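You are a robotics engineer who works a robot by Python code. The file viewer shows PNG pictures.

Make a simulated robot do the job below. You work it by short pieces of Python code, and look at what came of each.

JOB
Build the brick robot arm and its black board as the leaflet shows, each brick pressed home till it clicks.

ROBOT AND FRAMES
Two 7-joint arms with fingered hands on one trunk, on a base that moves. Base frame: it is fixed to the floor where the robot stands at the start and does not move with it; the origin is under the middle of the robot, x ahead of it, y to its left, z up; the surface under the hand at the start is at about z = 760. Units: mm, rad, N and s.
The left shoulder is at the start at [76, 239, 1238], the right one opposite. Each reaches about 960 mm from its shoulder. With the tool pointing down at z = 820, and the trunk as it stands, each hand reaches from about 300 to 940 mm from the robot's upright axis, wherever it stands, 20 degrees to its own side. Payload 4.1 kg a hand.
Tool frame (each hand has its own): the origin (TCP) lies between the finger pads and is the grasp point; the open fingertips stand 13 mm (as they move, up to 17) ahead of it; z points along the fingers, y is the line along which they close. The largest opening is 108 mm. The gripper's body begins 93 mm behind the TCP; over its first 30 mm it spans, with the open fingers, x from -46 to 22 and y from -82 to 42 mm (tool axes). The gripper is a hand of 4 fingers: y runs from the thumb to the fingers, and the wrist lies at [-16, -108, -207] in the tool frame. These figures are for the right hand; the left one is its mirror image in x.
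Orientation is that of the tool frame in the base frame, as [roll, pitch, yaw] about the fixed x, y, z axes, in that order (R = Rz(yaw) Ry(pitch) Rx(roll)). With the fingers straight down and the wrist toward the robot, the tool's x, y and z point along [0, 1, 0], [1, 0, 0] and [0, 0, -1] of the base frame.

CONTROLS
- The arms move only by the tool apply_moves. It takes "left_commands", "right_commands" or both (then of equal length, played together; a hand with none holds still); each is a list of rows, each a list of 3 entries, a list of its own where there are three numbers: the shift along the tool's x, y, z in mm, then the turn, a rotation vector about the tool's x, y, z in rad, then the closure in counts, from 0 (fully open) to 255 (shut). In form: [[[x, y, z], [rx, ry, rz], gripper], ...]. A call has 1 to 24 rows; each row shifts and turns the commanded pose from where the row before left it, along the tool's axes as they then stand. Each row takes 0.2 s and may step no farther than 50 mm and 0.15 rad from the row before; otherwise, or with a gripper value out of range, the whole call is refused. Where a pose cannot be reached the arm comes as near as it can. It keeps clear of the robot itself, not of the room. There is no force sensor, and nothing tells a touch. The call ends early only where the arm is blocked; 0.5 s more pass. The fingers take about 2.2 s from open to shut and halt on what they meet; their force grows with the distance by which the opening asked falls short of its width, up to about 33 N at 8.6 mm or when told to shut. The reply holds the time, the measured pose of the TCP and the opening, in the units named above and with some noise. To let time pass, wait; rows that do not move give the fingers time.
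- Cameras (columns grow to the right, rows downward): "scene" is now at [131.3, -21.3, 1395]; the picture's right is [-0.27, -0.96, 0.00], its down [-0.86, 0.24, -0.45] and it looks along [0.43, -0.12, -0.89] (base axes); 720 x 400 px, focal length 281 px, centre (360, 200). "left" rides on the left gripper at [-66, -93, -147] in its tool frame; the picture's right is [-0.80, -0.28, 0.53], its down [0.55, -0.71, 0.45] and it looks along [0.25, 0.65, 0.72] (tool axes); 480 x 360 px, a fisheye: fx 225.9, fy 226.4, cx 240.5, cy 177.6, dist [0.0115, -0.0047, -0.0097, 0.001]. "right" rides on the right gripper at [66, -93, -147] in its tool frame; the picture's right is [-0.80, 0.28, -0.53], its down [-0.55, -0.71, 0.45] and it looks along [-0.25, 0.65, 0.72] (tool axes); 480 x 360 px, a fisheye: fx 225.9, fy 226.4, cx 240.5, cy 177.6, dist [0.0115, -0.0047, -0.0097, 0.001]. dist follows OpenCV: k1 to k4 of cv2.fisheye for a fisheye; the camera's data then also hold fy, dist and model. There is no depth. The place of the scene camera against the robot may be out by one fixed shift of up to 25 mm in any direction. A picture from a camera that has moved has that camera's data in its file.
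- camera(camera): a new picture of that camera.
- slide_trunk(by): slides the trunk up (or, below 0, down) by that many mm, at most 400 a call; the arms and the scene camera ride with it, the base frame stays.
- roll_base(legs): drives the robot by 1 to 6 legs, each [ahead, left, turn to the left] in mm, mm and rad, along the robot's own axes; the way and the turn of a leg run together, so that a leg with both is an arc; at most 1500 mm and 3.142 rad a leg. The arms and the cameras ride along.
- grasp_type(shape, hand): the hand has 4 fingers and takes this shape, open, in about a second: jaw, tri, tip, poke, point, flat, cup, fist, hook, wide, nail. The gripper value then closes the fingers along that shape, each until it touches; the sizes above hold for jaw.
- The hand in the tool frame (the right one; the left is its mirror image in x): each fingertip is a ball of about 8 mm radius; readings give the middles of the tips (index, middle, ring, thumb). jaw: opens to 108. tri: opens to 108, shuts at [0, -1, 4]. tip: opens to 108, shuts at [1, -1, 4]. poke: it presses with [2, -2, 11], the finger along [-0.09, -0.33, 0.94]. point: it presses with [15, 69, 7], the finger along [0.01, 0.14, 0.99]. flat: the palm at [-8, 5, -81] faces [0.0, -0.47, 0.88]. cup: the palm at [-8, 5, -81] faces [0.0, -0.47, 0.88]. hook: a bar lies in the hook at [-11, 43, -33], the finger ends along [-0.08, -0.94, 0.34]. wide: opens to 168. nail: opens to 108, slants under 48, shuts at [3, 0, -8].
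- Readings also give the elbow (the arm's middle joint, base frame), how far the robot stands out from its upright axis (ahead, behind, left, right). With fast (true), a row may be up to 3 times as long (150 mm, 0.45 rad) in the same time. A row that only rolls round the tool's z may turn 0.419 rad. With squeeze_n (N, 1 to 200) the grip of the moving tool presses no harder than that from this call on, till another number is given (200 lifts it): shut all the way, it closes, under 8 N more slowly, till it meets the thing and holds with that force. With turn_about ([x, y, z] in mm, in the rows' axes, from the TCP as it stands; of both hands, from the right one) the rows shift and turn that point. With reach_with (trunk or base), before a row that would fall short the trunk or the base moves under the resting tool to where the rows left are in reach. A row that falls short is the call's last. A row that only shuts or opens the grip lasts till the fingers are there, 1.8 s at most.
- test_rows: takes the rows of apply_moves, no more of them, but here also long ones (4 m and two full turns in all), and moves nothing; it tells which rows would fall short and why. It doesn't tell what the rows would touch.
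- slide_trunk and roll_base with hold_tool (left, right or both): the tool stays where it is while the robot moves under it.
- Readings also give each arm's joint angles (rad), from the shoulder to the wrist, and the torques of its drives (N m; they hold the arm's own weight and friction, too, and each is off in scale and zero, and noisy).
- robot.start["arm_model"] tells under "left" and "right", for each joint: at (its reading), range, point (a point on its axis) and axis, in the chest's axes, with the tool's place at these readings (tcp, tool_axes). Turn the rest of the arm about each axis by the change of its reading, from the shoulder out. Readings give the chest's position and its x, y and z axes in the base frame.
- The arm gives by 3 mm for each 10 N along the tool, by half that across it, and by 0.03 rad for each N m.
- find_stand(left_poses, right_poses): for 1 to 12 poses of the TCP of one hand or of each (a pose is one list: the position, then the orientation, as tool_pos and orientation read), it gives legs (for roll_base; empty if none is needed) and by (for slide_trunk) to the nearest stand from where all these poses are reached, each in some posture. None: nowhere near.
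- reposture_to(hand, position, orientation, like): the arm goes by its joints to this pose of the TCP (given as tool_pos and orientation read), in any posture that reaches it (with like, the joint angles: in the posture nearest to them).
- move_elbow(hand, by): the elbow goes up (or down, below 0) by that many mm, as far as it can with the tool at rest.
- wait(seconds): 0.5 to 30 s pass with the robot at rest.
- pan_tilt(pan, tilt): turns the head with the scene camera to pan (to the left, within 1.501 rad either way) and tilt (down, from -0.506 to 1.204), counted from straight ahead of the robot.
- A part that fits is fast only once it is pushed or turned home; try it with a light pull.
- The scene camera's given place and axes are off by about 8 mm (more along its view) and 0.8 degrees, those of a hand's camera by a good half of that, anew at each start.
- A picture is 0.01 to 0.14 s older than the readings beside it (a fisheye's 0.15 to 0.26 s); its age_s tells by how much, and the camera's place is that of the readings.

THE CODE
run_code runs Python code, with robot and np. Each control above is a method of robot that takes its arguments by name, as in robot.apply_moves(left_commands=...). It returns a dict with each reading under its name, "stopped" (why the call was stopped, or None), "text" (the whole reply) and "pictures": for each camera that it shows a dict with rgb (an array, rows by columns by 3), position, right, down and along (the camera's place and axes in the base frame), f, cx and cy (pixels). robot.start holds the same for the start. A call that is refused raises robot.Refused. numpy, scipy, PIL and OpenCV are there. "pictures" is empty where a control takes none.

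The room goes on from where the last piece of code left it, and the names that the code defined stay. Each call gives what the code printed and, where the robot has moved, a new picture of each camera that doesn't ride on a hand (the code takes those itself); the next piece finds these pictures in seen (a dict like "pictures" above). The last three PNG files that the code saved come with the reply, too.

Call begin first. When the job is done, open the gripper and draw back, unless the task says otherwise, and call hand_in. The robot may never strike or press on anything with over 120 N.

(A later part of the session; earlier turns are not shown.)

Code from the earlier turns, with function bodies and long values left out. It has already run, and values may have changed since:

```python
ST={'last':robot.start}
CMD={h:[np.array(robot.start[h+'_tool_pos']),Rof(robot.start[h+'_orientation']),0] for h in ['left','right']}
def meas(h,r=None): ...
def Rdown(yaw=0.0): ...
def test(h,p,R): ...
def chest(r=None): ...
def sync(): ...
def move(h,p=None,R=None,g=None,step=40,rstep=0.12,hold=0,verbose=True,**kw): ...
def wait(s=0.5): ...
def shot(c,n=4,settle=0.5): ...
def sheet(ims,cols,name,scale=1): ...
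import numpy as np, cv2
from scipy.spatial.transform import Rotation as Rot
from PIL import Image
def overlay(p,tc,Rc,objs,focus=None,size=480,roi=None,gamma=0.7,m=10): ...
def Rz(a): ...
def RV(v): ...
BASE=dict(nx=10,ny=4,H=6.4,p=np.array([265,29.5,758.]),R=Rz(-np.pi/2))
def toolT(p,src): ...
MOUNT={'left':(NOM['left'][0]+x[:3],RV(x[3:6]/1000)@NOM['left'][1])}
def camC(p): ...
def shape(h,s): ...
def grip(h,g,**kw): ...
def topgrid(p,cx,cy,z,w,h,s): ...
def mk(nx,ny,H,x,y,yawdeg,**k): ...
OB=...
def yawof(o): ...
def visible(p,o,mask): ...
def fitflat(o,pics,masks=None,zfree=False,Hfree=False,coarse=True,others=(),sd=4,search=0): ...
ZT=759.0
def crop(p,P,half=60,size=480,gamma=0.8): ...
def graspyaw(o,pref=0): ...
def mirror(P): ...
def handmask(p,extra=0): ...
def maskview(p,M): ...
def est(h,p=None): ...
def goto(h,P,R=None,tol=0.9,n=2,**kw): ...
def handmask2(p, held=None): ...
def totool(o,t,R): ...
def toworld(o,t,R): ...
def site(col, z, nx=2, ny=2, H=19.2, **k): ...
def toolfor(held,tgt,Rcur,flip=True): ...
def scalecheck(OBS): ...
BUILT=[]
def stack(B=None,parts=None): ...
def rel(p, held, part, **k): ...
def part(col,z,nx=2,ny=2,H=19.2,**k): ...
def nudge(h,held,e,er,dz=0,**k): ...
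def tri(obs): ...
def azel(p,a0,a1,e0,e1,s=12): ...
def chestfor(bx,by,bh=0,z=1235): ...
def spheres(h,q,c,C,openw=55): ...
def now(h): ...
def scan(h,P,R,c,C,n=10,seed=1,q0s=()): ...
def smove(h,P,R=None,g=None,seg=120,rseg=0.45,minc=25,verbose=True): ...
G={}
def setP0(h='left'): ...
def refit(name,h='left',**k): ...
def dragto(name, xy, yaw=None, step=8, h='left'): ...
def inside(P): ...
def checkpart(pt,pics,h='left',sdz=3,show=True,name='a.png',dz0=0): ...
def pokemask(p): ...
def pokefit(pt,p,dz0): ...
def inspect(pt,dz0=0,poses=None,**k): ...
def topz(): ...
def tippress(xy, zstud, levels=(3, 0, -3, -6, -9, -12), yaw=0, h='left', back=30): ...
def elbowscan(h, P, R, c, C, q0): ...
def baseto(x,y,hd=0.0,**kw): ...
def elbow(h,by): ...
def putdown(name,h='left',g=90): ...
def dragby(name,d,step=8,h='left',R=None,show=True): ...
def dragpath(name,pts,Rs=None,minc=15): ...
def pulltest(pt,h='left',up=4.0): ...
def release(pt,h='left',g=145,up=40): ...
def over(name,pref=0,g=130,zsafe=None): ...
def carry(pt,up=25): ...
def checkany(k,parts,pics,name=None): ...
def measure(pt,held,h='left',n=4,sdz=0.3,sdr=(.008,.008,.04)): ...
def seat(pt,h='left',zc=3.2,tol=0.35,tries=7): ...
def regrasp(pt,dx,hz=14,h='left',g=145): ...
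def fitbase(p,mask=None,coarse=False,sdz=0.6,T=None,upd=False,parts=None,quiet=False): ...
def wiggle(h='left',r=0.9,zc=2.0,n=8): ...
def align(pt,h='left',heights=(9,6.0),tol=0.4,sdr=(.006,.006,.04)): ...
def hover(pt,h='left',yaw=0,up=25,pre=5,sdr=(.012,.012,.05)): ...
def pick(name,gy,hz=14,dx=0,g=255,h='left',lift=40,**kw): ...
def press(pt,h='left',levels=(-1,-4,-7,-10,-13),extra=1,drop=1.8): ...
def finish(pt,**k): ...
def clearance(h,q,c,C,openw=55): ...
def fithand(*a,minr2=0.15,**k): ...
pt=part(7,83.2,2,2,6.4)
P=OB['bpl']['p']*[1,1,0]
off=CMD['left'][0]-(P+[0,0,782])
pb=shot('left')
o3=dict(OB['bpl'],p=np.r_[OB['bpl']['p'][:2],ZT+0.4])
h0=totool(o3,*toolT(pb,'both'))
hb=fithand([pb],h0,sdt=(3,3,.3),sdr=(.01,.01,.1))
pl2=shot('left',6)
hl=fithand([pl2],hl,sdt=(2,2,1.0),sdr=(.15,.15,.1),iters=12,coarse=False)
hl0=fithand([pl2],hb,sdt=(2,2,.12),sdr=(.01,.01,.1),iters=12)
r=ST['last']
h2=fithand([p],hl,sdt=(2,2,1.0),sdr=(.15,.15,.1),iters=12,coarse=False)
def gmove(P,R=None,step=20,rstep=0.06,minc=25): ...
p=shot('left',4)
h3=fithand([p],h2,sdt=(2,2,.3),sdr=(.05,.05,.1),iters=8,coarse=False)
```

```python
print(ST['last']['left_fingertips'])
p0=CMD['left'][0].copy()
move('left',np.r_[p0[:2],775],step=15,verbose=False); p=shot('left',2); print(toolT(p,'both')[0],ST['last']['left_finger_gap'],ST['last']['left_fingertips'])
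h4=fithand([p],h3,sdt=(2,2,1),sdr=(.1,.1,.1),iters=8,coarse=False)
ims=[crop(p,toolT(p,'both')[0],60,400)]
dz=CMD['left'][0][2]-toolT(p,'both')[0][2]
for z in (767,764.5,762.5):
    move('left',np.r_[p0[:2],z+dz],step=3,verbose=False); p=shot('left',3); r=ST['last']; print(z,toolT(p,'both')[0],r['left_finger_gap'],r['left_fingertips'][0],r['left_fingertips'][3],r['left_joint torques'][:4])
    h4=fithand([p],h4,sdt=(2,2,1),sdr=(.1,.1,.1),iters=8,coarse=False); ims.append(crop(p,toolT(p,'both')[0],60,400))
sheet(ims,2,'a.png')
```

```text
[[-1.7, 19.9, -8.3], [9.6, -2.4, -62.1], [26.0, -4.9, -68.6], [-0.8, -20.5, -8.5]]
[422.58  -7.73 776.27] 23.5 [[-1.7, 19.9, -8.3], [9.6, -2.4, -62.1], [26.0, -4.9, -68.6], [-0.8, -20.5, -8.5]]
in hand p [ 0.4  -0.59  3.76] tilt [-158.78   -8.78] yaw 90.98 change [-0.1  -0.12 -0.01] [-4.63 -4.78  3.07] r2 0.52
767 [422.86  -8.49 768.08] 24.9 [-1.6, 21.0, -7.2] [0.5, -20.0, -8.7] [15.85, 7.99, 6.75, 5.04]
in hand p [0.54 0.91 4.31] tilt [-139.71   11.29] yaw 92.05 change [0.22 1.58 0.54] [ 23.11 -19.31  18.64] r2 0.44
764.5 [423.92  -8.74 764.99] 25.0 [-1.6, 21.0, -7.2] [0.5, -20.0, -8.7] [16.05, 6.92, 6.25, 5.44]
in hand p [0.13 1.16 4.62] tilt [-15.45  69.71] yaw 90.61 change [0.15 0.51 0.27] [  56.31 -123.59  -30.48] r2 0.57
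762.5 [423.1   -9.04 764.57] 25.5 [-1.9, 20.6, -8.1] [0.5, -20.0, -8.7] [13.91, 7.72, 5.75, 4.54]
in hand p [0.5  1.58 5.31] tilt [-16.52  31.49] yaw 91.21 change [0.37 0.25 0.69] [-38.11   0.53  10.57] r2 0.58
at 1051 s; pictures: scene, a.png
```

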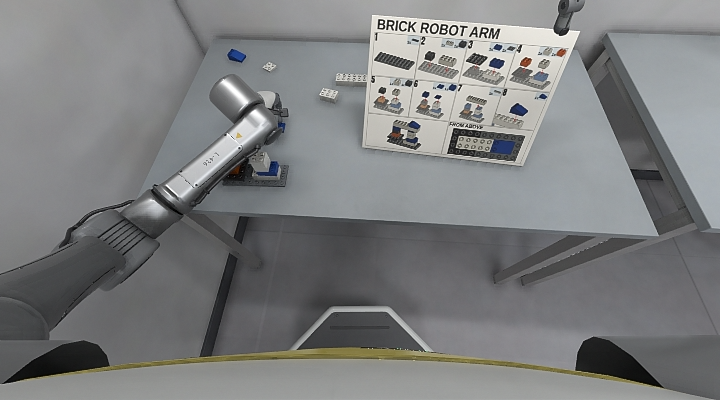

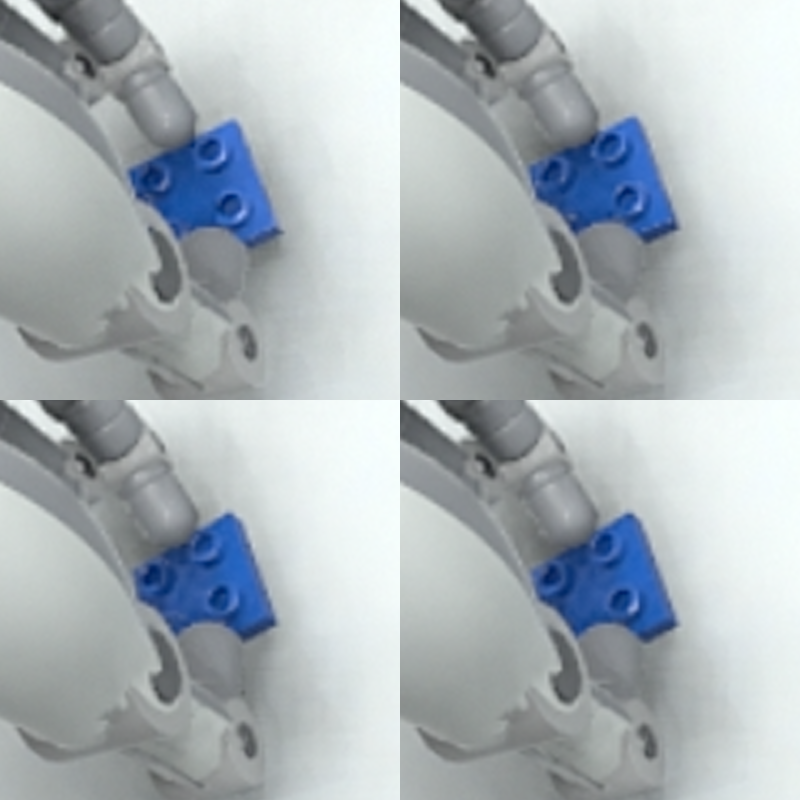

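```python
print(now('left'))
move('left',np.r_[p0[:2],764+dz],step=3,verbose=False); pb=shot('left',4)
o2,s,r2=fitflat(dict(toworld(h4,*toolT(pb,'both')),p=np.r_[toworld(h4,*toolT(pb,'both'))['p'][:2],ZT],R=Rz(yawof(toworld(h4,*toolT(pb,'both'))))),[pb],[handmask2(pb,h4)[0]],coarse=False); print(o2['p'],np.degrees(yawof(o2)),r2); OB['bpl']=o2
h0=totool(dict(o2,p=np.r_[o2['p'][:2],ZT+0.4]),*toolT(pb,'both')); print(h0['p'])
hb=fithand([pb],h0,sdt=(3,3,.3),sdr=(.01,.01,.1),coarse=False)
move('left',np.r_[p0[:2],778+dz],step=5,verbose=False); wait(2); pl=shot('left',6); r=ST['last']; print(r['left_finger_gap'],r['left_fingertips'])
hl=fithand([pl],hb,sdt=(2,2,.4),sdr=(.15,.15,.1),iters=12,coarse=False)
sheet([overlay(q,*MOUNT['left'],[o_],size=500) for q,o_ in ((pb,hb),(pl,hl))],1,'c.png')
```

```text
{'leaf': 176, 'lwall': 185, 'fwall': 364, 'table': 59, 'model': 42}
[425.15  -8.78 759.  ] -0.9323625497981164 [0.55]
[0.54 2.07 5.29]
in hand p [0.54 1.83 5.53] tilt [-10.84  18.64] yaw 91.36 change [-0.03 -0.17  0.25] [15.85  6.27 -1.95] r2 0.57
24.6 [[-1.9, 20.6, -8.1], [9.6, -2.4, -62.1], [26.0, -4.9, -68.6], [0.5, -20.0, -8.7]]
in hand p [0.7  1.59 5.61] tilt [-80.79  40.73] yaw 91.36 change [-0.15 -0.14  0.1 ] [22.23 70.01  2.11] r2 0.53
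at 1055 s; pictures: scene, c.png
```

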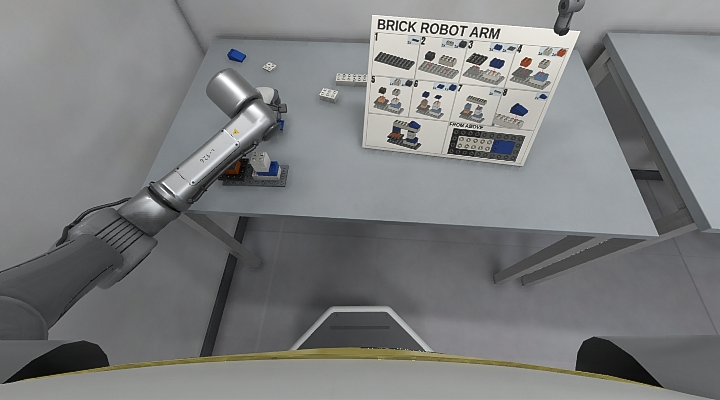

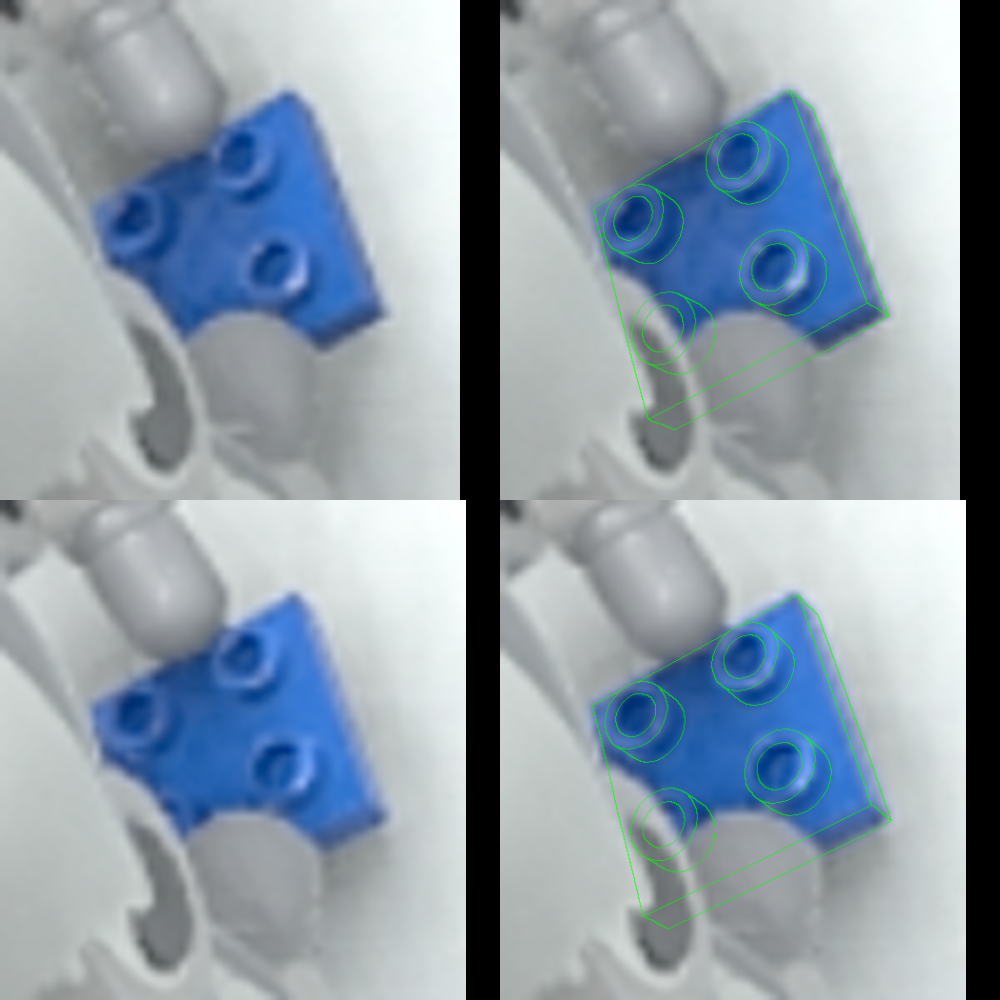

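```python
G['held']=hl; held=hl
tg=toworld(pt,BASE['p'],BASE['R']); Pt,Rt=toolfor(held,tg,Rdown(0)); print(Pt,Rot.from_matrix(Rt@Rdown(0).T).as_rotvec())
gmove(np.r_[CMD['left'][0][:2],885],step=15)
gmove(np.r_[Pt[:2],885],Rt,step=15)
gmove(Pt+[0,0,20],Rt,step=10)
p=shot('left',6); G['held']=held=fithand([p],held,sdt=(1.5,1.5,.12),sdr=(.05,.05,.05),coarse=False)
e,er,B,hw=rel(p,held,pt,coarse=True,upd=True); G.update(p=p,e=e,er=er)
Image.fromarray(overlay(p,*camC(p),stack(B)+[hw],focus=[len(BUILT)+1],size=700,m=35)).save('a.png')
```

```text
[263.98  -2.8  847.78] [-0.08 -0.04 -0.01]
at [422.2  -9.7 884.4] {'leaf': 217, 'lwall': 162, 'fwall': 365, 'table': 180, 'model': 136} gap 23.0
at [263.2  -3.4 885.9] {'leaf': 262, 'lwall': 122, 'fwall': 528, 'table': 178, 'model': 151} gap 24.1
at [263.2  -3.  868.9] {'leaf': 258, 'lwall': 125, 'fwall': 528, 'table': 161, 'model': 135} gap 23.4
in hand p [0.96 0.7  5.6 ] tilt [-126.91   52.85] yaw 91.41 change [ 0.05 -0.83  0.01] [12.53 46.27  3.2 ] r2 0.64
plate [267.18  29.24 759.24] -91.81 r2 0.66
  brick must move [  2.77   0.27 -20.16] turn(mrad) [-45.43 -14.68  -0.72]
at 1063 s; pictures: scene, a.png
```

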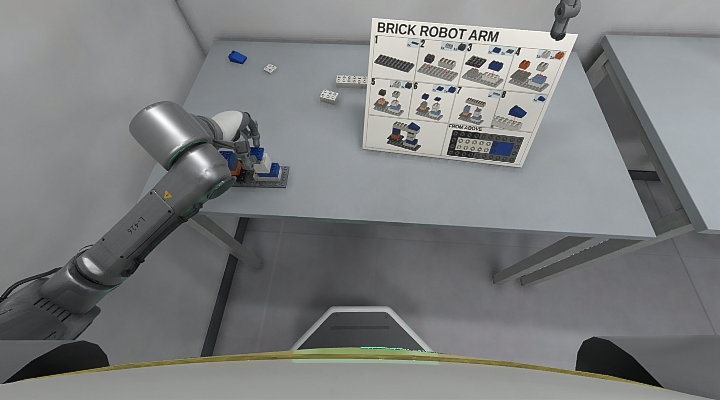

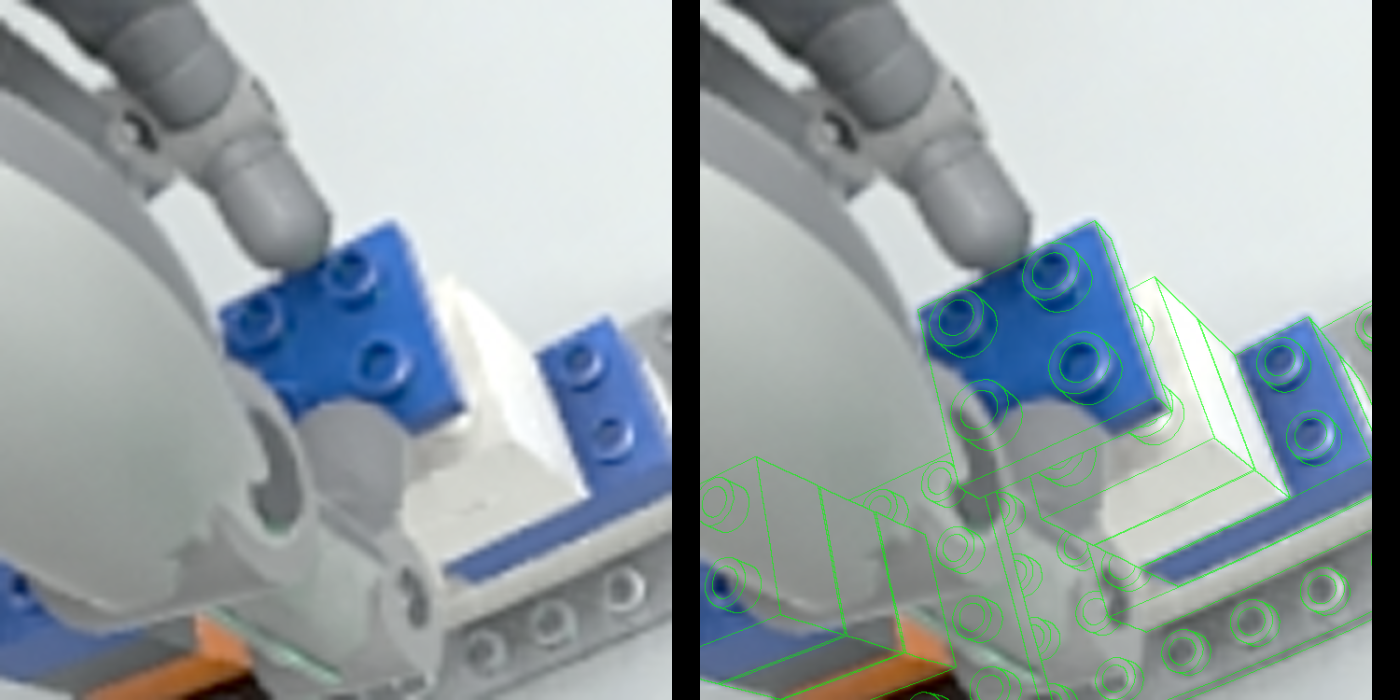

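```python
align(pt,heights=(10,6.5),sdr=(.03,.03,.04)); print(G['P0'],ST['last']['left_finger_gap'])
```

```text
brick must move [  2.78   0.28 -20.19] turn(mrad) [-45.43 -14.68  -0.62]
in hand p [0.92 0.62 5.58] tilt [-132.59   41.29] yaw 91.26 change [-0.06 -0.13 -0.01] [-11.99   5.86  -2.44] r2 0.65
  brick must move [  0.03  -0.45 -10.38] turn(mrad) [-2.55 11.99 -4.43]
in hand p [0.91 0.55 5.58] tilt [-140.22   38.02] yaw 91.03 change [-0.1  -0.21 -0.01] [-15.8   13.72  -6.07] r2 0.63
  brick must move [-0.69 -0.05 -6.75] turn(mrad) [-11.86  16.33  -9.19]
in hand p [0.93 0.49 5.63] tilt [-144.35   32.71] yaw 90.85 change [-0.11 -0.3   0.04] [-21.58  18.01  -9.01] r2 0.62
  brick must move [-0.   -0.18 -6.24] turn(mrad) [-15.27  11.53  -4.44]
[266.21  -2.74 847.24] 23.1
at 1067 s; pictures: scene, a.png
```

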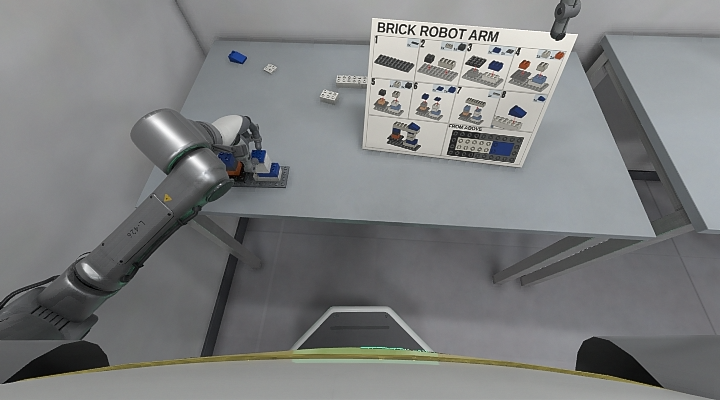

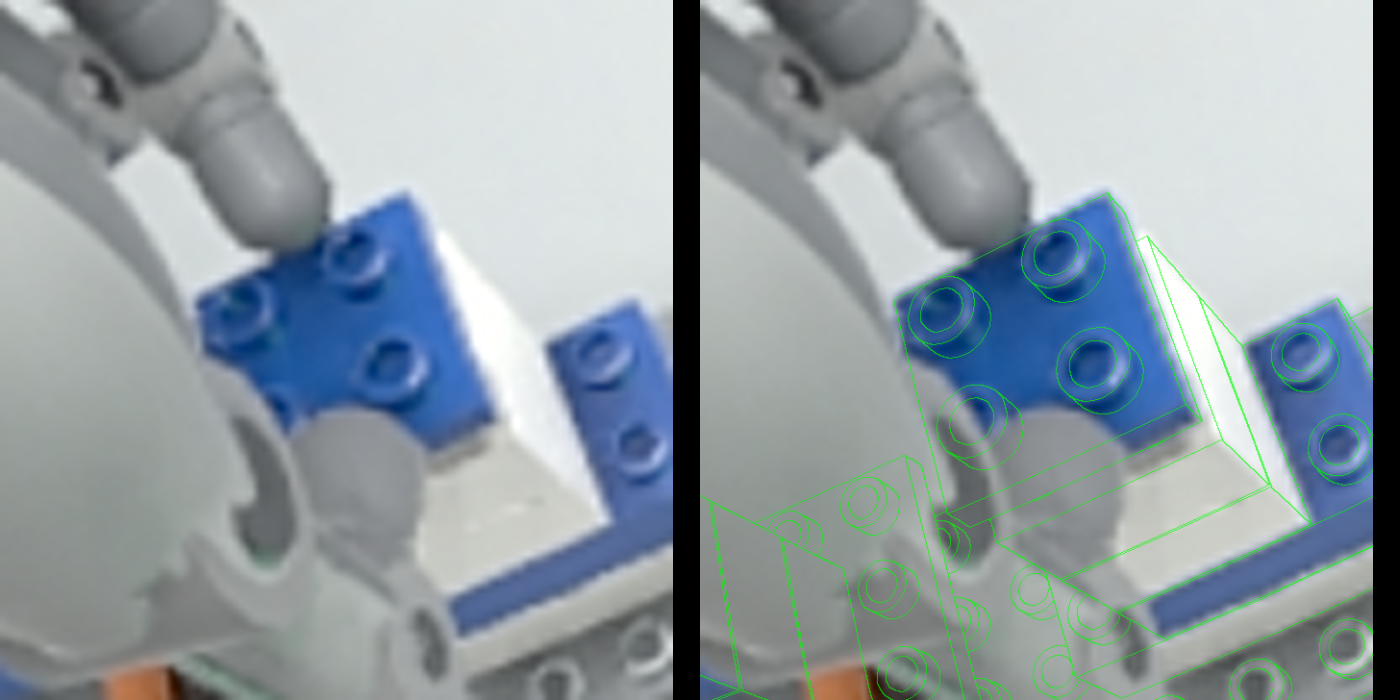

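```python
def meas2(pt,held,sdz=0.4,sdr=(.03,.03,.04),n=4):
    d,yw,hw=measure(pt,held,n=n,sdz=sdz,sdr=sdr); p=G['p']; r=ST['last']
    v=G['B']['R'].T@(toworld(hw,G['B']['p'],G['B']['R'])['p']-camC(p)[0]); v=v/v[2]; k=(d[:2]@v[:2])/(v[:2]@v[:2]); zs=d[2]-k; side=np.linalg.norm(d[:2]-k*v[:2])
    print('  tool z',round(toolT(p,'both')[0][2],1),'off',d,'height',round(zs,2),'side',round(side,2),'yaw',round(yw*1000,1),'tilt',hw['R'][:2,2]*1000,'r2',round(G['r2'],2),round(G['r2b'],2),'tq',r['left_joint torques'][:4],'gap',r['left_finger_gap'])
    return d,yw,hw
move('left',G['P0']+[0,0,4.2],step=2,verbose=False); meas2(pt,G['held'])
move('left',G['P0']+[0,0,2.5],step=2,verbose=False); meas2(pt,G['held'])
wiggle(zc=2.5,r=0.8); d,yw,hw=meas2(pt,G['held'])
p=G['p']; Image.fromarray(overlay(p,*camC(p),stack(G['B'],BUILT+[dict(pt,p=pt['p']+[0,0,3.3])]),focus=[len(BUILT)+1],size=700,m=25)).save('c.png')
```

```text
tool z 852.1 off [-0.51  0.22  3.84] height 4.47 side 0.35 yaw 6.2 tilt [28.93 -9.26] r2 0.63 0.67 tq [9.73, 9.59, 5.71, 5.37] gap 23.4
  tool z 851.3 off [-0.49  0.23  3.33] height 3.95 side 0.32 yaw 7.2 tilt [14.18 -5.28] r2 0.63 0.67 tq [8.57, 9.57, 5.03, 5.18] gap 23.9
  tool z 850.9 off [-0.52  0.26  3.11] height 3.81 side 0.34 yaw 6.9 tilt [14.45  5.3 ] r2 0.64 0.67 tq [8.48, 9.53, 5.44, 4.43] gap 24.4
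at 1075 s; pictures: scene, c.png
```

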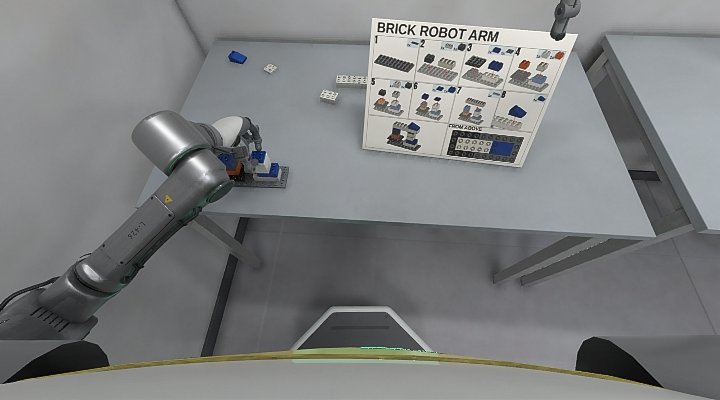

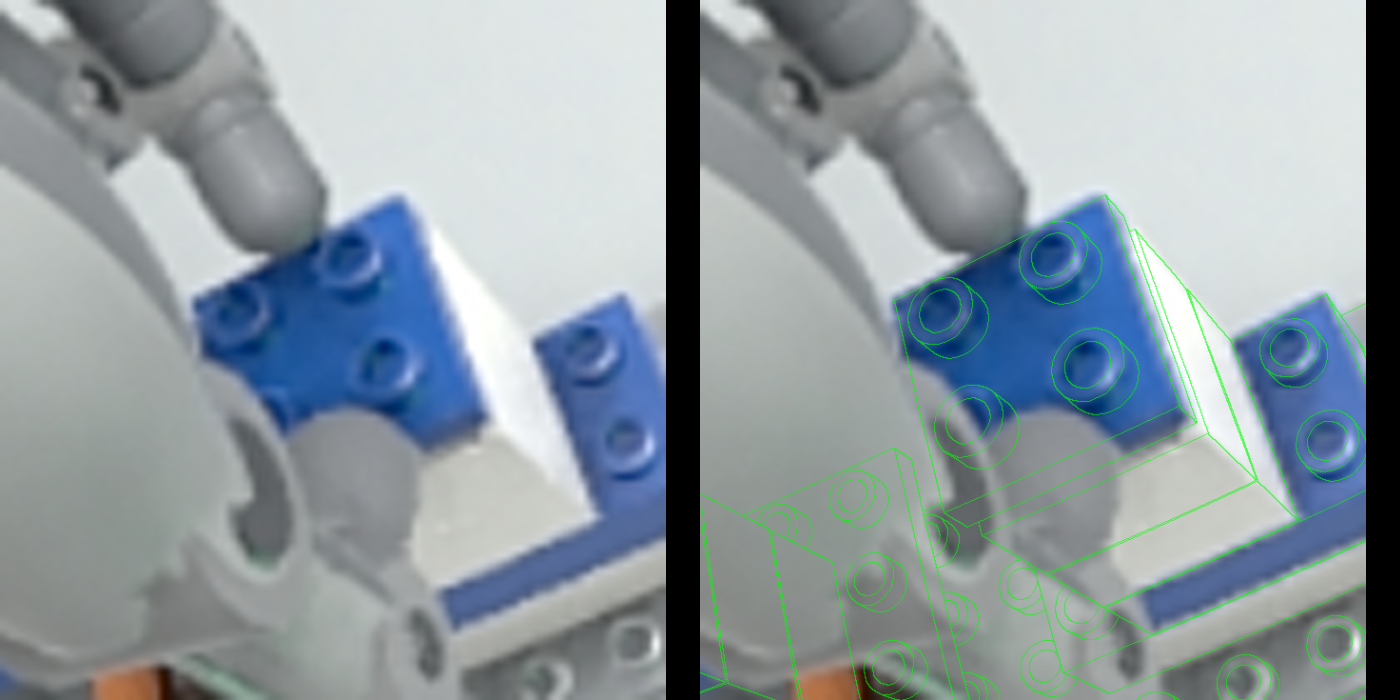

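```python
for dxy in ([1.6,0],[-1.2,0],[0,-1.4],[0,1.4],[0.3,0]):
    move('left',G['P0']+BASE['R']@np.r_[dxy,0]+[0,0,2.0],step=2,verbose=False); print(dxy); d,yw,hw=meas2(pt,G['hlast'])
```

```text
[1.6, 0]
  tool z 850.9 off [-0.51  0.31  2.99] height 3.74 side 0.31 yaw 3.8 tilt [12.88  5.37] r2 0.62 0.66 tq [9.07, 8.7, 4.86, 4.87] gap 24.3
[-1.2, 0]
  tool z 850.9 off [-0.64  0.22  3.09] height 3.83 side 0.46 yaw 6.3 tilt [15.57  9.69] r2 0.61 0.66 tq [9.28, 9.76, 5.39, 4.65] gap 24.2
[0, -1.4]
  tool z 850.2 off [-0.4   0.14  3.22] height 3.68 side 0.29 yaw 4.8 tilt [8.38 2.79] r2 0.64 0.67 tq [8.96, 8.89, 5.45, 4.76] gap 24.7
[0, 1.4]
  tool z 851.6 off [-0.22 -0.22  3.68] height 3.55 side 0.3 yaw 7.7 tilt [ 9.55 10.88] r2 0.63 0.66 tq [9.41, 9.22, 5.52, 5.05] gap 24.4
[0.3, 0]
  tool z 851.6 off [-0.24 -0.22  3.79] height 3.68 side 0.32 yaw 3.5 tilt [11.71 10.41] r2 0.65 0.66 tq [9.41, 9.13, 5.5, 4.91] gap 24.3
at 1081 s; pictures: scene
```

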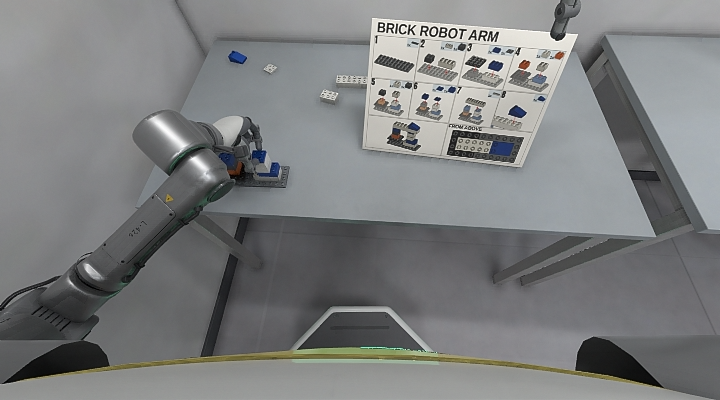

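```python
move('left',G['P0']+[0,0,2.8],step=2,verbose=False); wait(0.5)
grip('left',155); move('left',CMD['left'][0]+[0,0,35],step=10,verbose=False)
print(now('left')); elbow('left',-60); sync()
x=inspect(pt,dz0=3.3)
```

```text
{'leaf': 262, 'lwall': 120, 'fwall': 525, 'table': 177, 'model': 149}
elbow [-111.1, 143.1, 884.6] [0.126, 0.384, -0.297, 2.309, 0.225, -1.595, 0.571] {'leaf': 262, 'lwall': 217, 'fwall': 525, 'table': 177, 'model': 149} None
plate [266.8   29.46 760.03] -92.32 r2 0.63
plate [267.06  29.48 759.39] -92.29 r2 0.72
plate [268.19  30.12 758.99] -92.28 r2 0.71
part off by [-0.04  0.2   3.2 ] rot [ 1.05 -7.39  0.34] r2 [0.88, 0.84]
at 1091 s; pictures: scene, a.png
```

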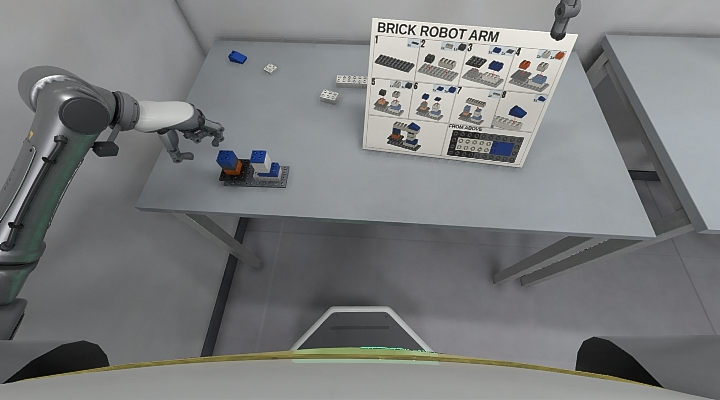

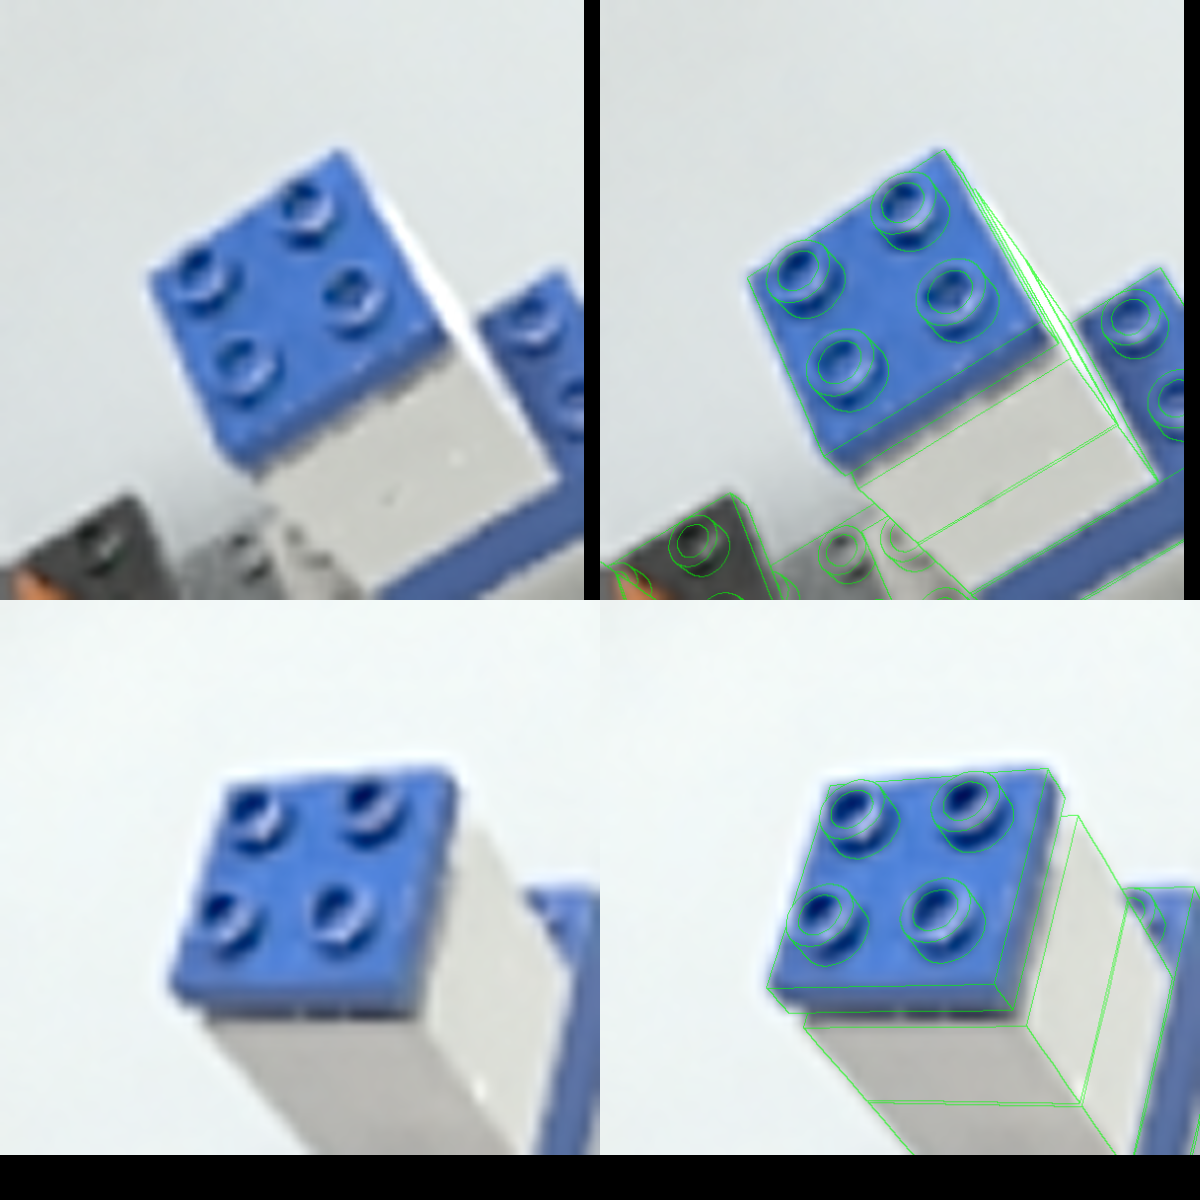

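```python
smove('left',[262,20,900],Rdown(0))
shape('left','tip'); grip('left',255,squeeze_n=25); wait(0.5); print(ST['last']['left_fingertips'])
tippress([32,0],94.0,levels=(4,1,-2,-5,-8,-11))
grip('left',100)
x=inspect(pt,dz0=0)
```

```text
left at [263.7  20.  900.7] {'leaf': 287, 'lwall': 186, 'fwall': 525, 'table': 195, 'model': 169} q [0.199, 0.475, -0.353, 2.323, 0.211, -1.726, 0.614]
[[-3.4, 3.4, 3.2], [9.6, -4.4, -55.3], [27.2, -7.1, -63.7], [-0.3, -8.5, 2.9]]
plate [267.6   29.17 759.49] -92.26 r2 0.63
left goto [268.96  -1.06 876.  ] left over [-0.02  1.39  0.05] [ 4.45  4.29 -0.52] cmd offset [-1.58 -0.94 -1.15]
4 [-0.59 -0.73  4.37] [-1.9, 4.3, 3.2] [-2.1, -6.6, 3.3] [9.16, 5.73, 3.43, 4.98]
1 [-0.55 -0.86  3.95] [-1.9, 4.3, 3.2] [-2.1, -6.6, 3.3] [8.5, 5.99, 3.19, 3.95]
-2 [ 0.28 -2.06  2.1 ] [-1.9, 4.3, 3.2] [-2.1, -6.6, 3.3] [7.23, 6.68, 2.74, 2.67]
-5 [-0.02 -1.39  1.25] [-1.9, 4.3, 3.2] [-2.1, -6.6, 3.3] [5.49, 5.08, 1.22, 1.73]
-8 [ 0.4  -0.6   0.42] [-1.7, 2.6, 4.1] [-1.3, -6.2, 3.3] [4.73, 4.5, -0.39, 1.16]
-11 [ 0.89 -0.26  0.55] [-2.1, 4.0, 3.8] [-1.7, -5.9, 2.9] [2.65, 5.62, -1.54, -1.58]
plate [268.21  29.19 759.17] -92.34 r2 0.73
plate [268.09  29.18 759.37] -92.35 r2 0.73
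plate [267.99  29.69 759.7 ] -92.24 r2 0.73
part off by [-0.07  0.15 -0.06] rot [ 0.12  3.97 -0.55] r2 [0.89, 0.88]
at 1123 s; pictures: scene, a.png
```

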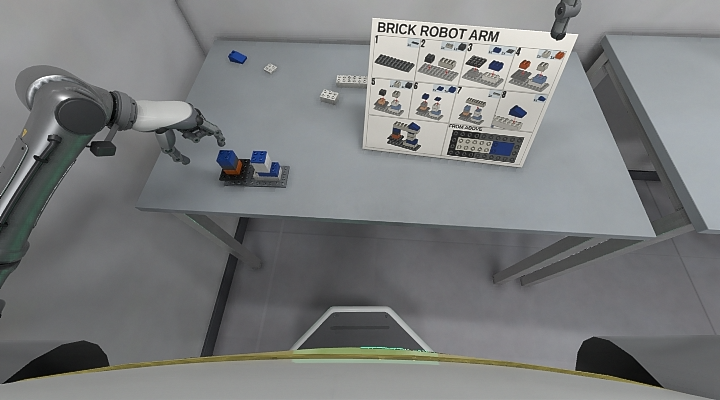

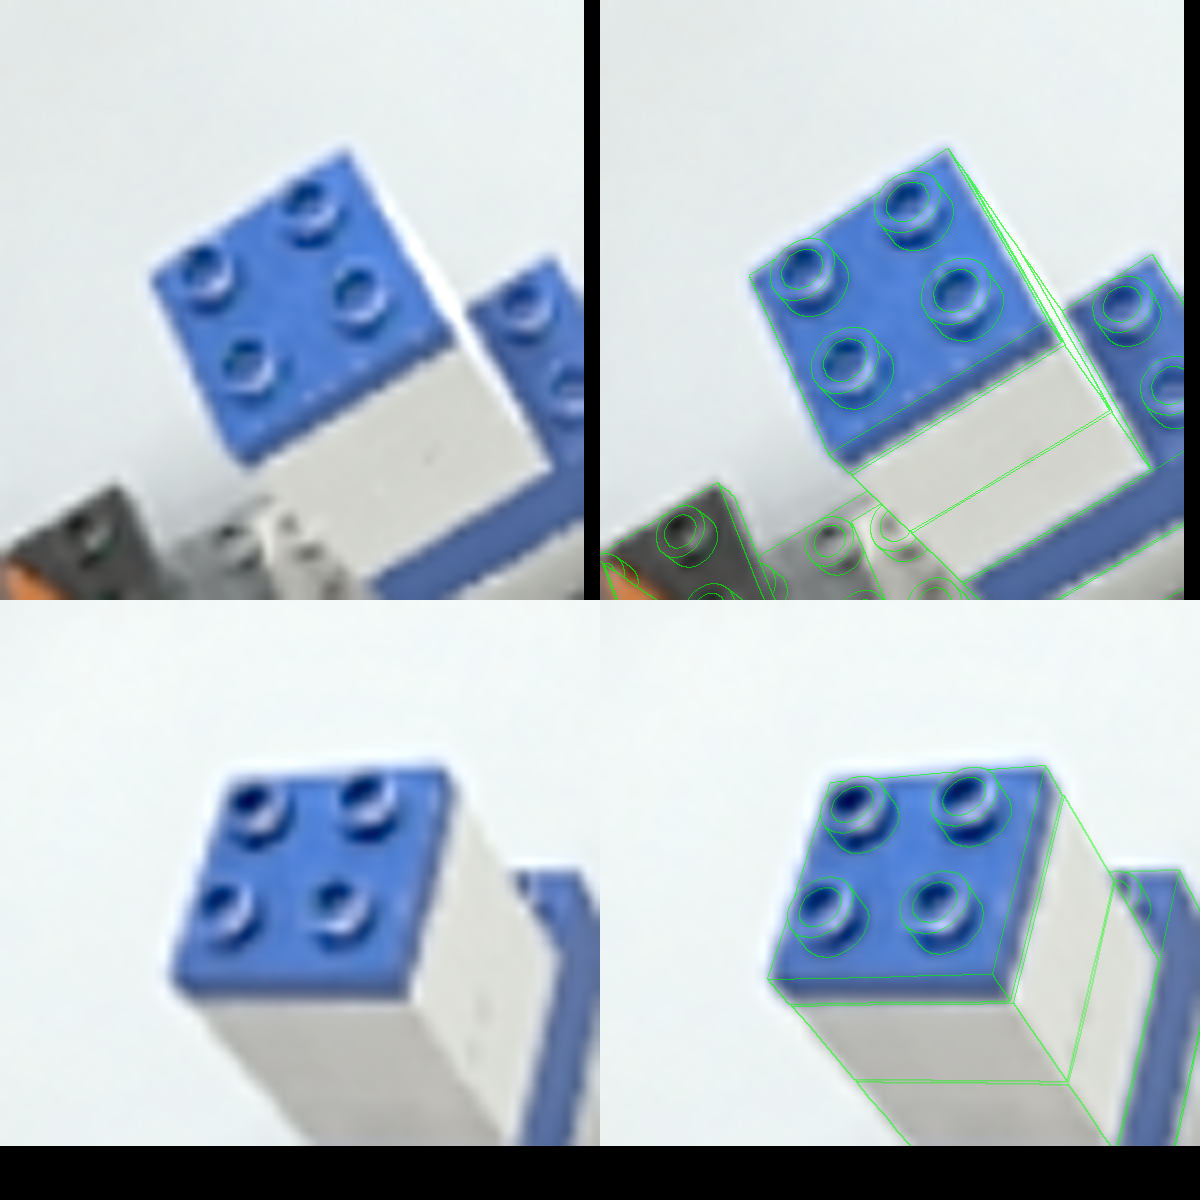

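```python
BUILT.append(pt); pt=part(5,89.6,8,2)
c0,C0=chest(); q0=ST['last']['left_joint angles']
o=OB['w28']; E=o['p']+o['R']@[-48,0,0]; print('left end',E,o['p']+o['R']@[48,0,0])
for bx,by in ((-100,-260),(-60,-260),(-60,-330),(-20,-330)):
    c=np.array([bx,by,c0[2]])
    for yaw in (-1.0,-1.3,-1.57):
        res=elbowscan('left',np.r_[E[:2],788],Rdown(yaw),c,np.eye(3),q0)
        print(bx,by,yaw,[(ez,cl) for ez,q,cl in res][:2])
```

```text
left end [ 609.4  -181.15  759.  ] [ 602.49 -276.91  759.  ]
-100 -260 -1.0 [(1040, {'leaf': 96, 'lwall': 225, 'fwall': 163, 'table': 81, 'model': 124}), (1080, {'leaf': 96, 'lwall': 210, 'fwall': 163, 'table': 81, 'model': 160})]
-100 -260 -1.3 [(1040, {'leaf': 88, 'lwall': 251, 'fwall': 167, 'table': 81, 'model': 124}), (1080, {'leaf': 88, 'lwall': 233, 'fwall': 167, 'table': 81, 'model': 164})]
-100 -260 -1.57 [(1040, {'leaf': 82, 'lwall': 294, 'fwall': 153, 'table': 81, 'model': 124}), (1080, {'leaf': 82, 'lwall': 269, 'fwall': 153, 'table': 81, 'model': 165})]
-60 -260 -1.0 [(1040, {'leaf': 96, 'lwall': 191, 'fwall': 163, 'table': 81, 'model': 126}), (1080, {'leaf': 96, 'lwall': 180, 'fwall': 163, 'table': 81, 'model': 166})]
-60 -260 -1.3 [(1040, {'leaf': 88, 'lwall': 209, 'fwall': 167, 'table': 81, 'model': 125}), (1080, {'leaf': 88, 'lwall': 196, 'fwall': 167, 'table': 81, 'model': 167})]
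-60 -260 -1.57 [(1040, {'leaf': 82, 'lwall': 237, 'fwall': 153, 'table': 81, 'model': 125}), (1080, {'leaf': 82, 'lwall': 221, 'fwall': 153, 'table': 81, 'model': 168})]
-60 -330 -1.0 [(1040, {'leaf': 96, 'lwall': 226, 'fwall': 163, 'table': 81, 'model': 124}), (1080, {'leaf': 96, 'lwall': 212, 'fwall': 163, 'table': 81, 'model': 159})]
-60 -330 -1.3 [(1040, {'leaf': 88, 'lwall': 245, 'fwall': 167, 'table': 81, 'model': 124}), (1080, {'leaf': 88, 'lwall': 229, 'fwall': 167, 'table': 81, 'model': 164})]
-60 -330 -1.57 [(1040, {'leaf': 82, 'lwall': 272, 'fwall': 153, 'table': 81, 'model': 124}), (1080, {'leaf': 82, 'lwall': 254, 'fwall': 153, 'table': 81, 'model': 165})]
-20 -330 -1.0 [(1040, {'leaf': 96, 'lwall': 199, 'fwall': 163, 'table': 81, 'model': 125}), (1080, {'leaf': 96, 'lwall': 187, 'fwall': 163, 'table': 81, 'model': 164})]
-20 -330 -1.3 [(1040, {'leaf': 88, 'lwall': 213, 'fwall': 167, 'table': 81, 'model': 124}), (1080, {'leaf': 88, 'lwall': 200, 'fwall': 167, 'table': 81, 'model': 166})]
-20 -330 -1.57 [(1040, {'leaf': 82, 'lwall': 234, 'fwall': 153, 'table': 81, 'model': 126}), (1080, {'leaf': 82, 'lwall': 219, 'fwall': 153, 'table': 81, 'model': 168})]
at 1123 s; pictures: none, as the robot has not moved
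```

```python
smove('left',[258,108,930]); smove('left',[400,20,930],Rdown(-1.0))
elbow('left',70); sync()
baseto(-100,-260,0); sync()
r=shape('left','poke'); print(r['left_fingertips'])
smove('left',[605,-110,880]); p,o2,r2=refit('w28')
Image.fromarray(overlay(p,*camC(p),[o2],size=600,m=50)).save('a.png')
```

```text
left at [260.7 109.8 932. ] {'leaf': 358, 'lwall': 44, 'fwall': 534, 'table': 226, 'model': 204} q [0.185, 0.937, -0.063, 2.182, 1.276, -1.391, -0.248]
left at [401.3  19.8 932.3] {'leaf': 238, 'lwall': 113, 'fwall': 387, 'table': 226, 'model': 187} q [0.621, 0.742, -0.354, 1.772, 1.208, -1.396, -0.337]
elbow [51.5, 282.2, 1104.1] [0.742, 0.963, -0.661, 1.785, 1.372, -1.117, -0.258] {'leaf': 238, 'lwall': 65, 'fwall': 385, 'table': 228, 'model': 207} None
base [-102.3, -260.3, -0.006] None L [562.6, -14.1, 931.4] R [437.2, -512.5, 1168.3]
    {'leaf': 217, 'lwall': 84, 'fwall': 224, 'table': 228, 'model': 223} {'leaf': 141, 'lwall': 808, 'fwall': 318, 'table': 454, 'model': 587} []
[[-2.5, 3.5, 3.9], [9.8, -4.3, -46.1], [27.5, -7.5, -55.5], [-7.2, -1.3, -42.0]]
left at [ 606.3 -109.8  881.1] {'leaf': 156, 'lwall': 161, 'fwall': 175, 'table': 177, 'model': 162} q [0.833, 0.717, -0.784, 1.59, 1.21, -1.07, -0.211]
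w28 at [ 606.84 -228.2   759.  ] -94.2 [0.84]
at 1133 s; pictures: scene, a.png
```

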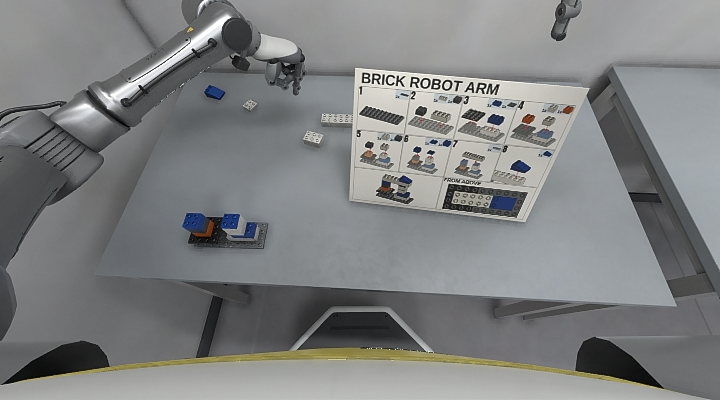

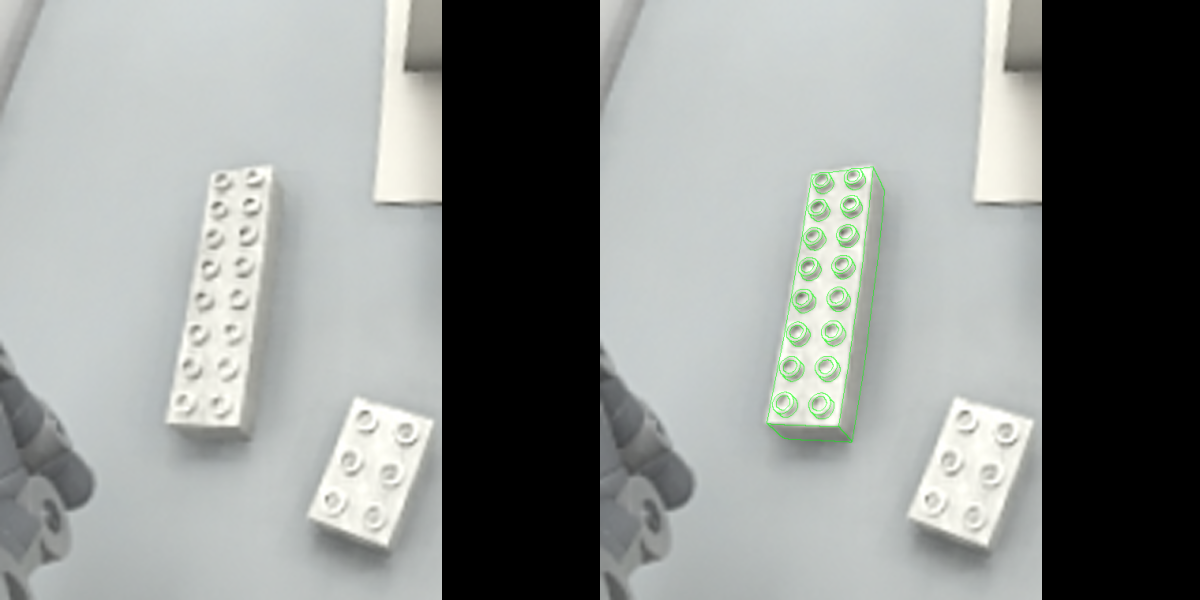

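```python
o=OB['w28']; E=o['p']+o['R']@[-32,0,0]; R=Rdown(-1.0); tp=np.array(ST['last']['left_fingertips'][0])
P=(E-R@tp)*[1,1,0]; zc=788.3+tp[2]
smove('left',P+[0,0,zc+25],R); p,o2,r2=refit('w28')
o=OB['w28']; E=o['p']+o['R']@[-32,0,0]; P=(E-R@tp)*[1,1,0]
goto('left',P+[0,0,zc+8],R,tol=0.8); off=CMD['left'][0]-(P+[0,0,zc+8])
for z in (2,0,-2,-3.5):
    move('left',P+off+[0,0,zc+z],step=3,verbose=False); p=shot('left',2,settle=0.6); r=ST['last']; t,Rm=toolT(p,'both')
    print(z,t+Rm@np.array(r['left_fingertips'][0]),r['left_fingertips'][0],r['left_joint torques'][:4])
print(E,now('left'))
Image.fromarray(overlay(p,*camC(p),[o],size=600,m=50)).save('a.png')
```

```text
left at [ 611.1 -196.4  816.1] {'leaf': 82, 'lwall': 230, 'fwall': 163, 'table': 113, 'model': 118} q [0.838, 0.515, -0.874, 1.436, 1.054, -0.981, -0.154]
w28 at [ 607.46 -228.98  759.  ] -94.2 [0.76]
left goto [ 612.39 -195.39  799.9 ] left over [-0.47  0.76  0.4 ] [-2.59  0.53 -1.67] cmd offset [-0.69  1.2  -0.03]
2 [ 610.4  -197.69  790.5 ] [-3.1, 0.0, 3.6] [20.35, 8.05, 8.51, 4.64]
0 [ 610.29 -198.3   789.  ] [-3.1, 0.0, 3.6] [20.31, 6.63, 7.66, 4.58]
-2 [ 612.22 -197.89  787.98] [-1.3, 0.7, 2.7] [18.67, 7.44, 7.19, 3.68]
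-3.5 [ 612.03 -198.82  787.55] [-2.1, 1.2, 3.0] [17.16, 7.29, 6.66, 3.06]
[ 609.78 -197.06  759.  ] {'leaf': 84, 'lwall': 239, 'fwall': 161, 'table': 86, 'model': 108}
at 1143 s; pictures: scene, a.png
```

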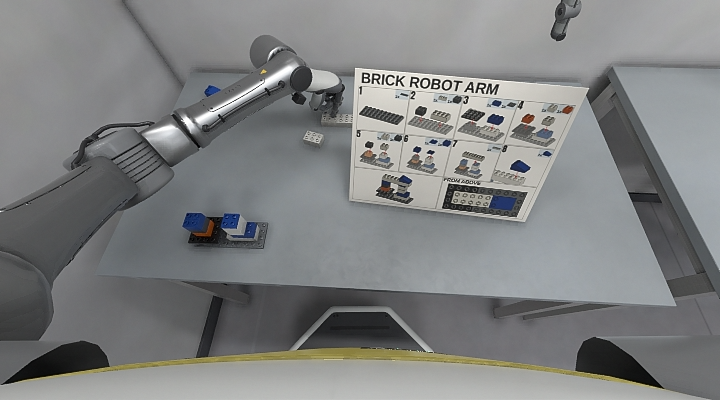

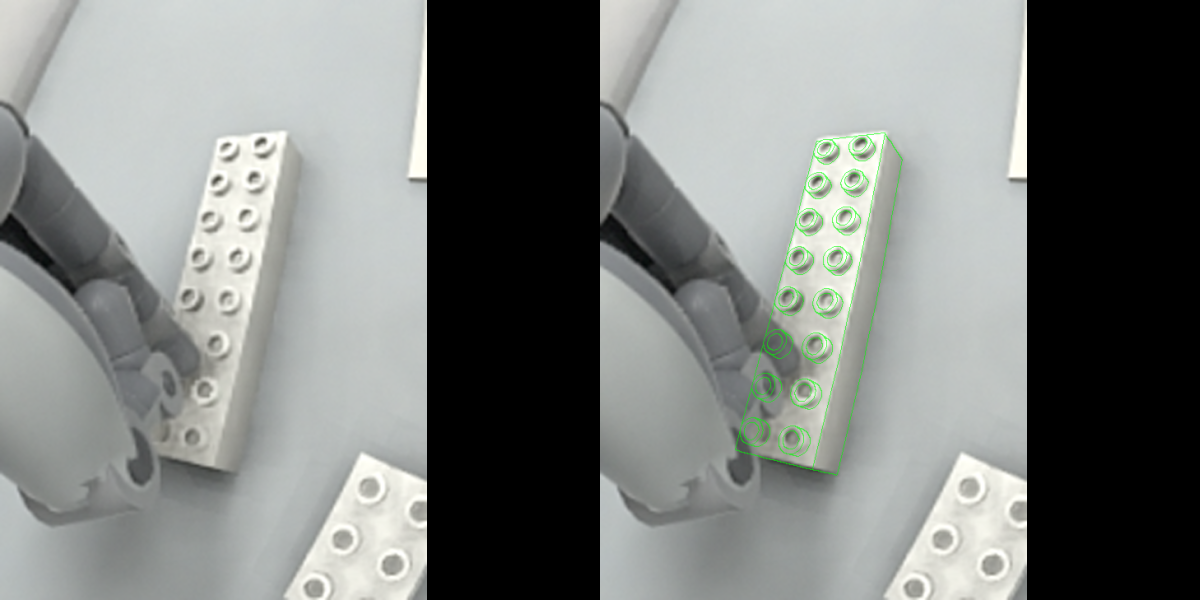

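```python
move('left',P+off+[0,0,zc-2.8],step=3,verbose=False)
ims=[]
for d in ([2,25],[2,45],[0,50],[0,50]):
    p0=CMD['left'][0]; move('left',p0+np.r_[d,0],step=8,verbose=False)
    o=OB['w28']; OB['w28']=dict(o,p=o['p']+np.r_[d,0]); p,o2,r2=refit('w28'); t,Rm=toolT(p,'both'); r=ST['last']
    tipw=t+Rm@np.array(r['left_fingertips'][0]); print('  tip in brick',(tipw-o2['p'])@o2['R'],now('left'))
    ims.append(crop(p,o2['p'],90,400)); assert r2>0.5
sheet(ims,4,'a.png')
```

```text
w28 at [ 610.11 -206.47  759.  ] -93.7 [0.64]
  tip in brick [-34.69  -0.88  28.86] {'leaf': 107, 'lwall': 223, 'fwall': 162, 'table': 85, 'model': 110}
w28 at [ 613.83 -161.23  759.  ] -91.7 [0.72]
  tip in brick [-34.35  -0.63  28.49] {'leaf': 141, 'lwall': 198, 'fwall': 162, 'table': 86, 'model': 118}
w28 at [ 613.76 -111.83  759.  ] -91.0 [0.7]
  tip in brick [-34.73   0.76  28.64] {'leaf': 181, 'lwall': 175, 'fwall': 165, 'table': 87, 'model': 124}
w28 at [615.58 -60.07 759.  ] -90.5 [0.7]
  tip in brick [-34.05   0.06  28.57] {'leaf': 228, 'lwall': 151, 'fwall': 169, 'table': 86, 'model': 135}
at 1152 s; pictures: scene, a.png
```

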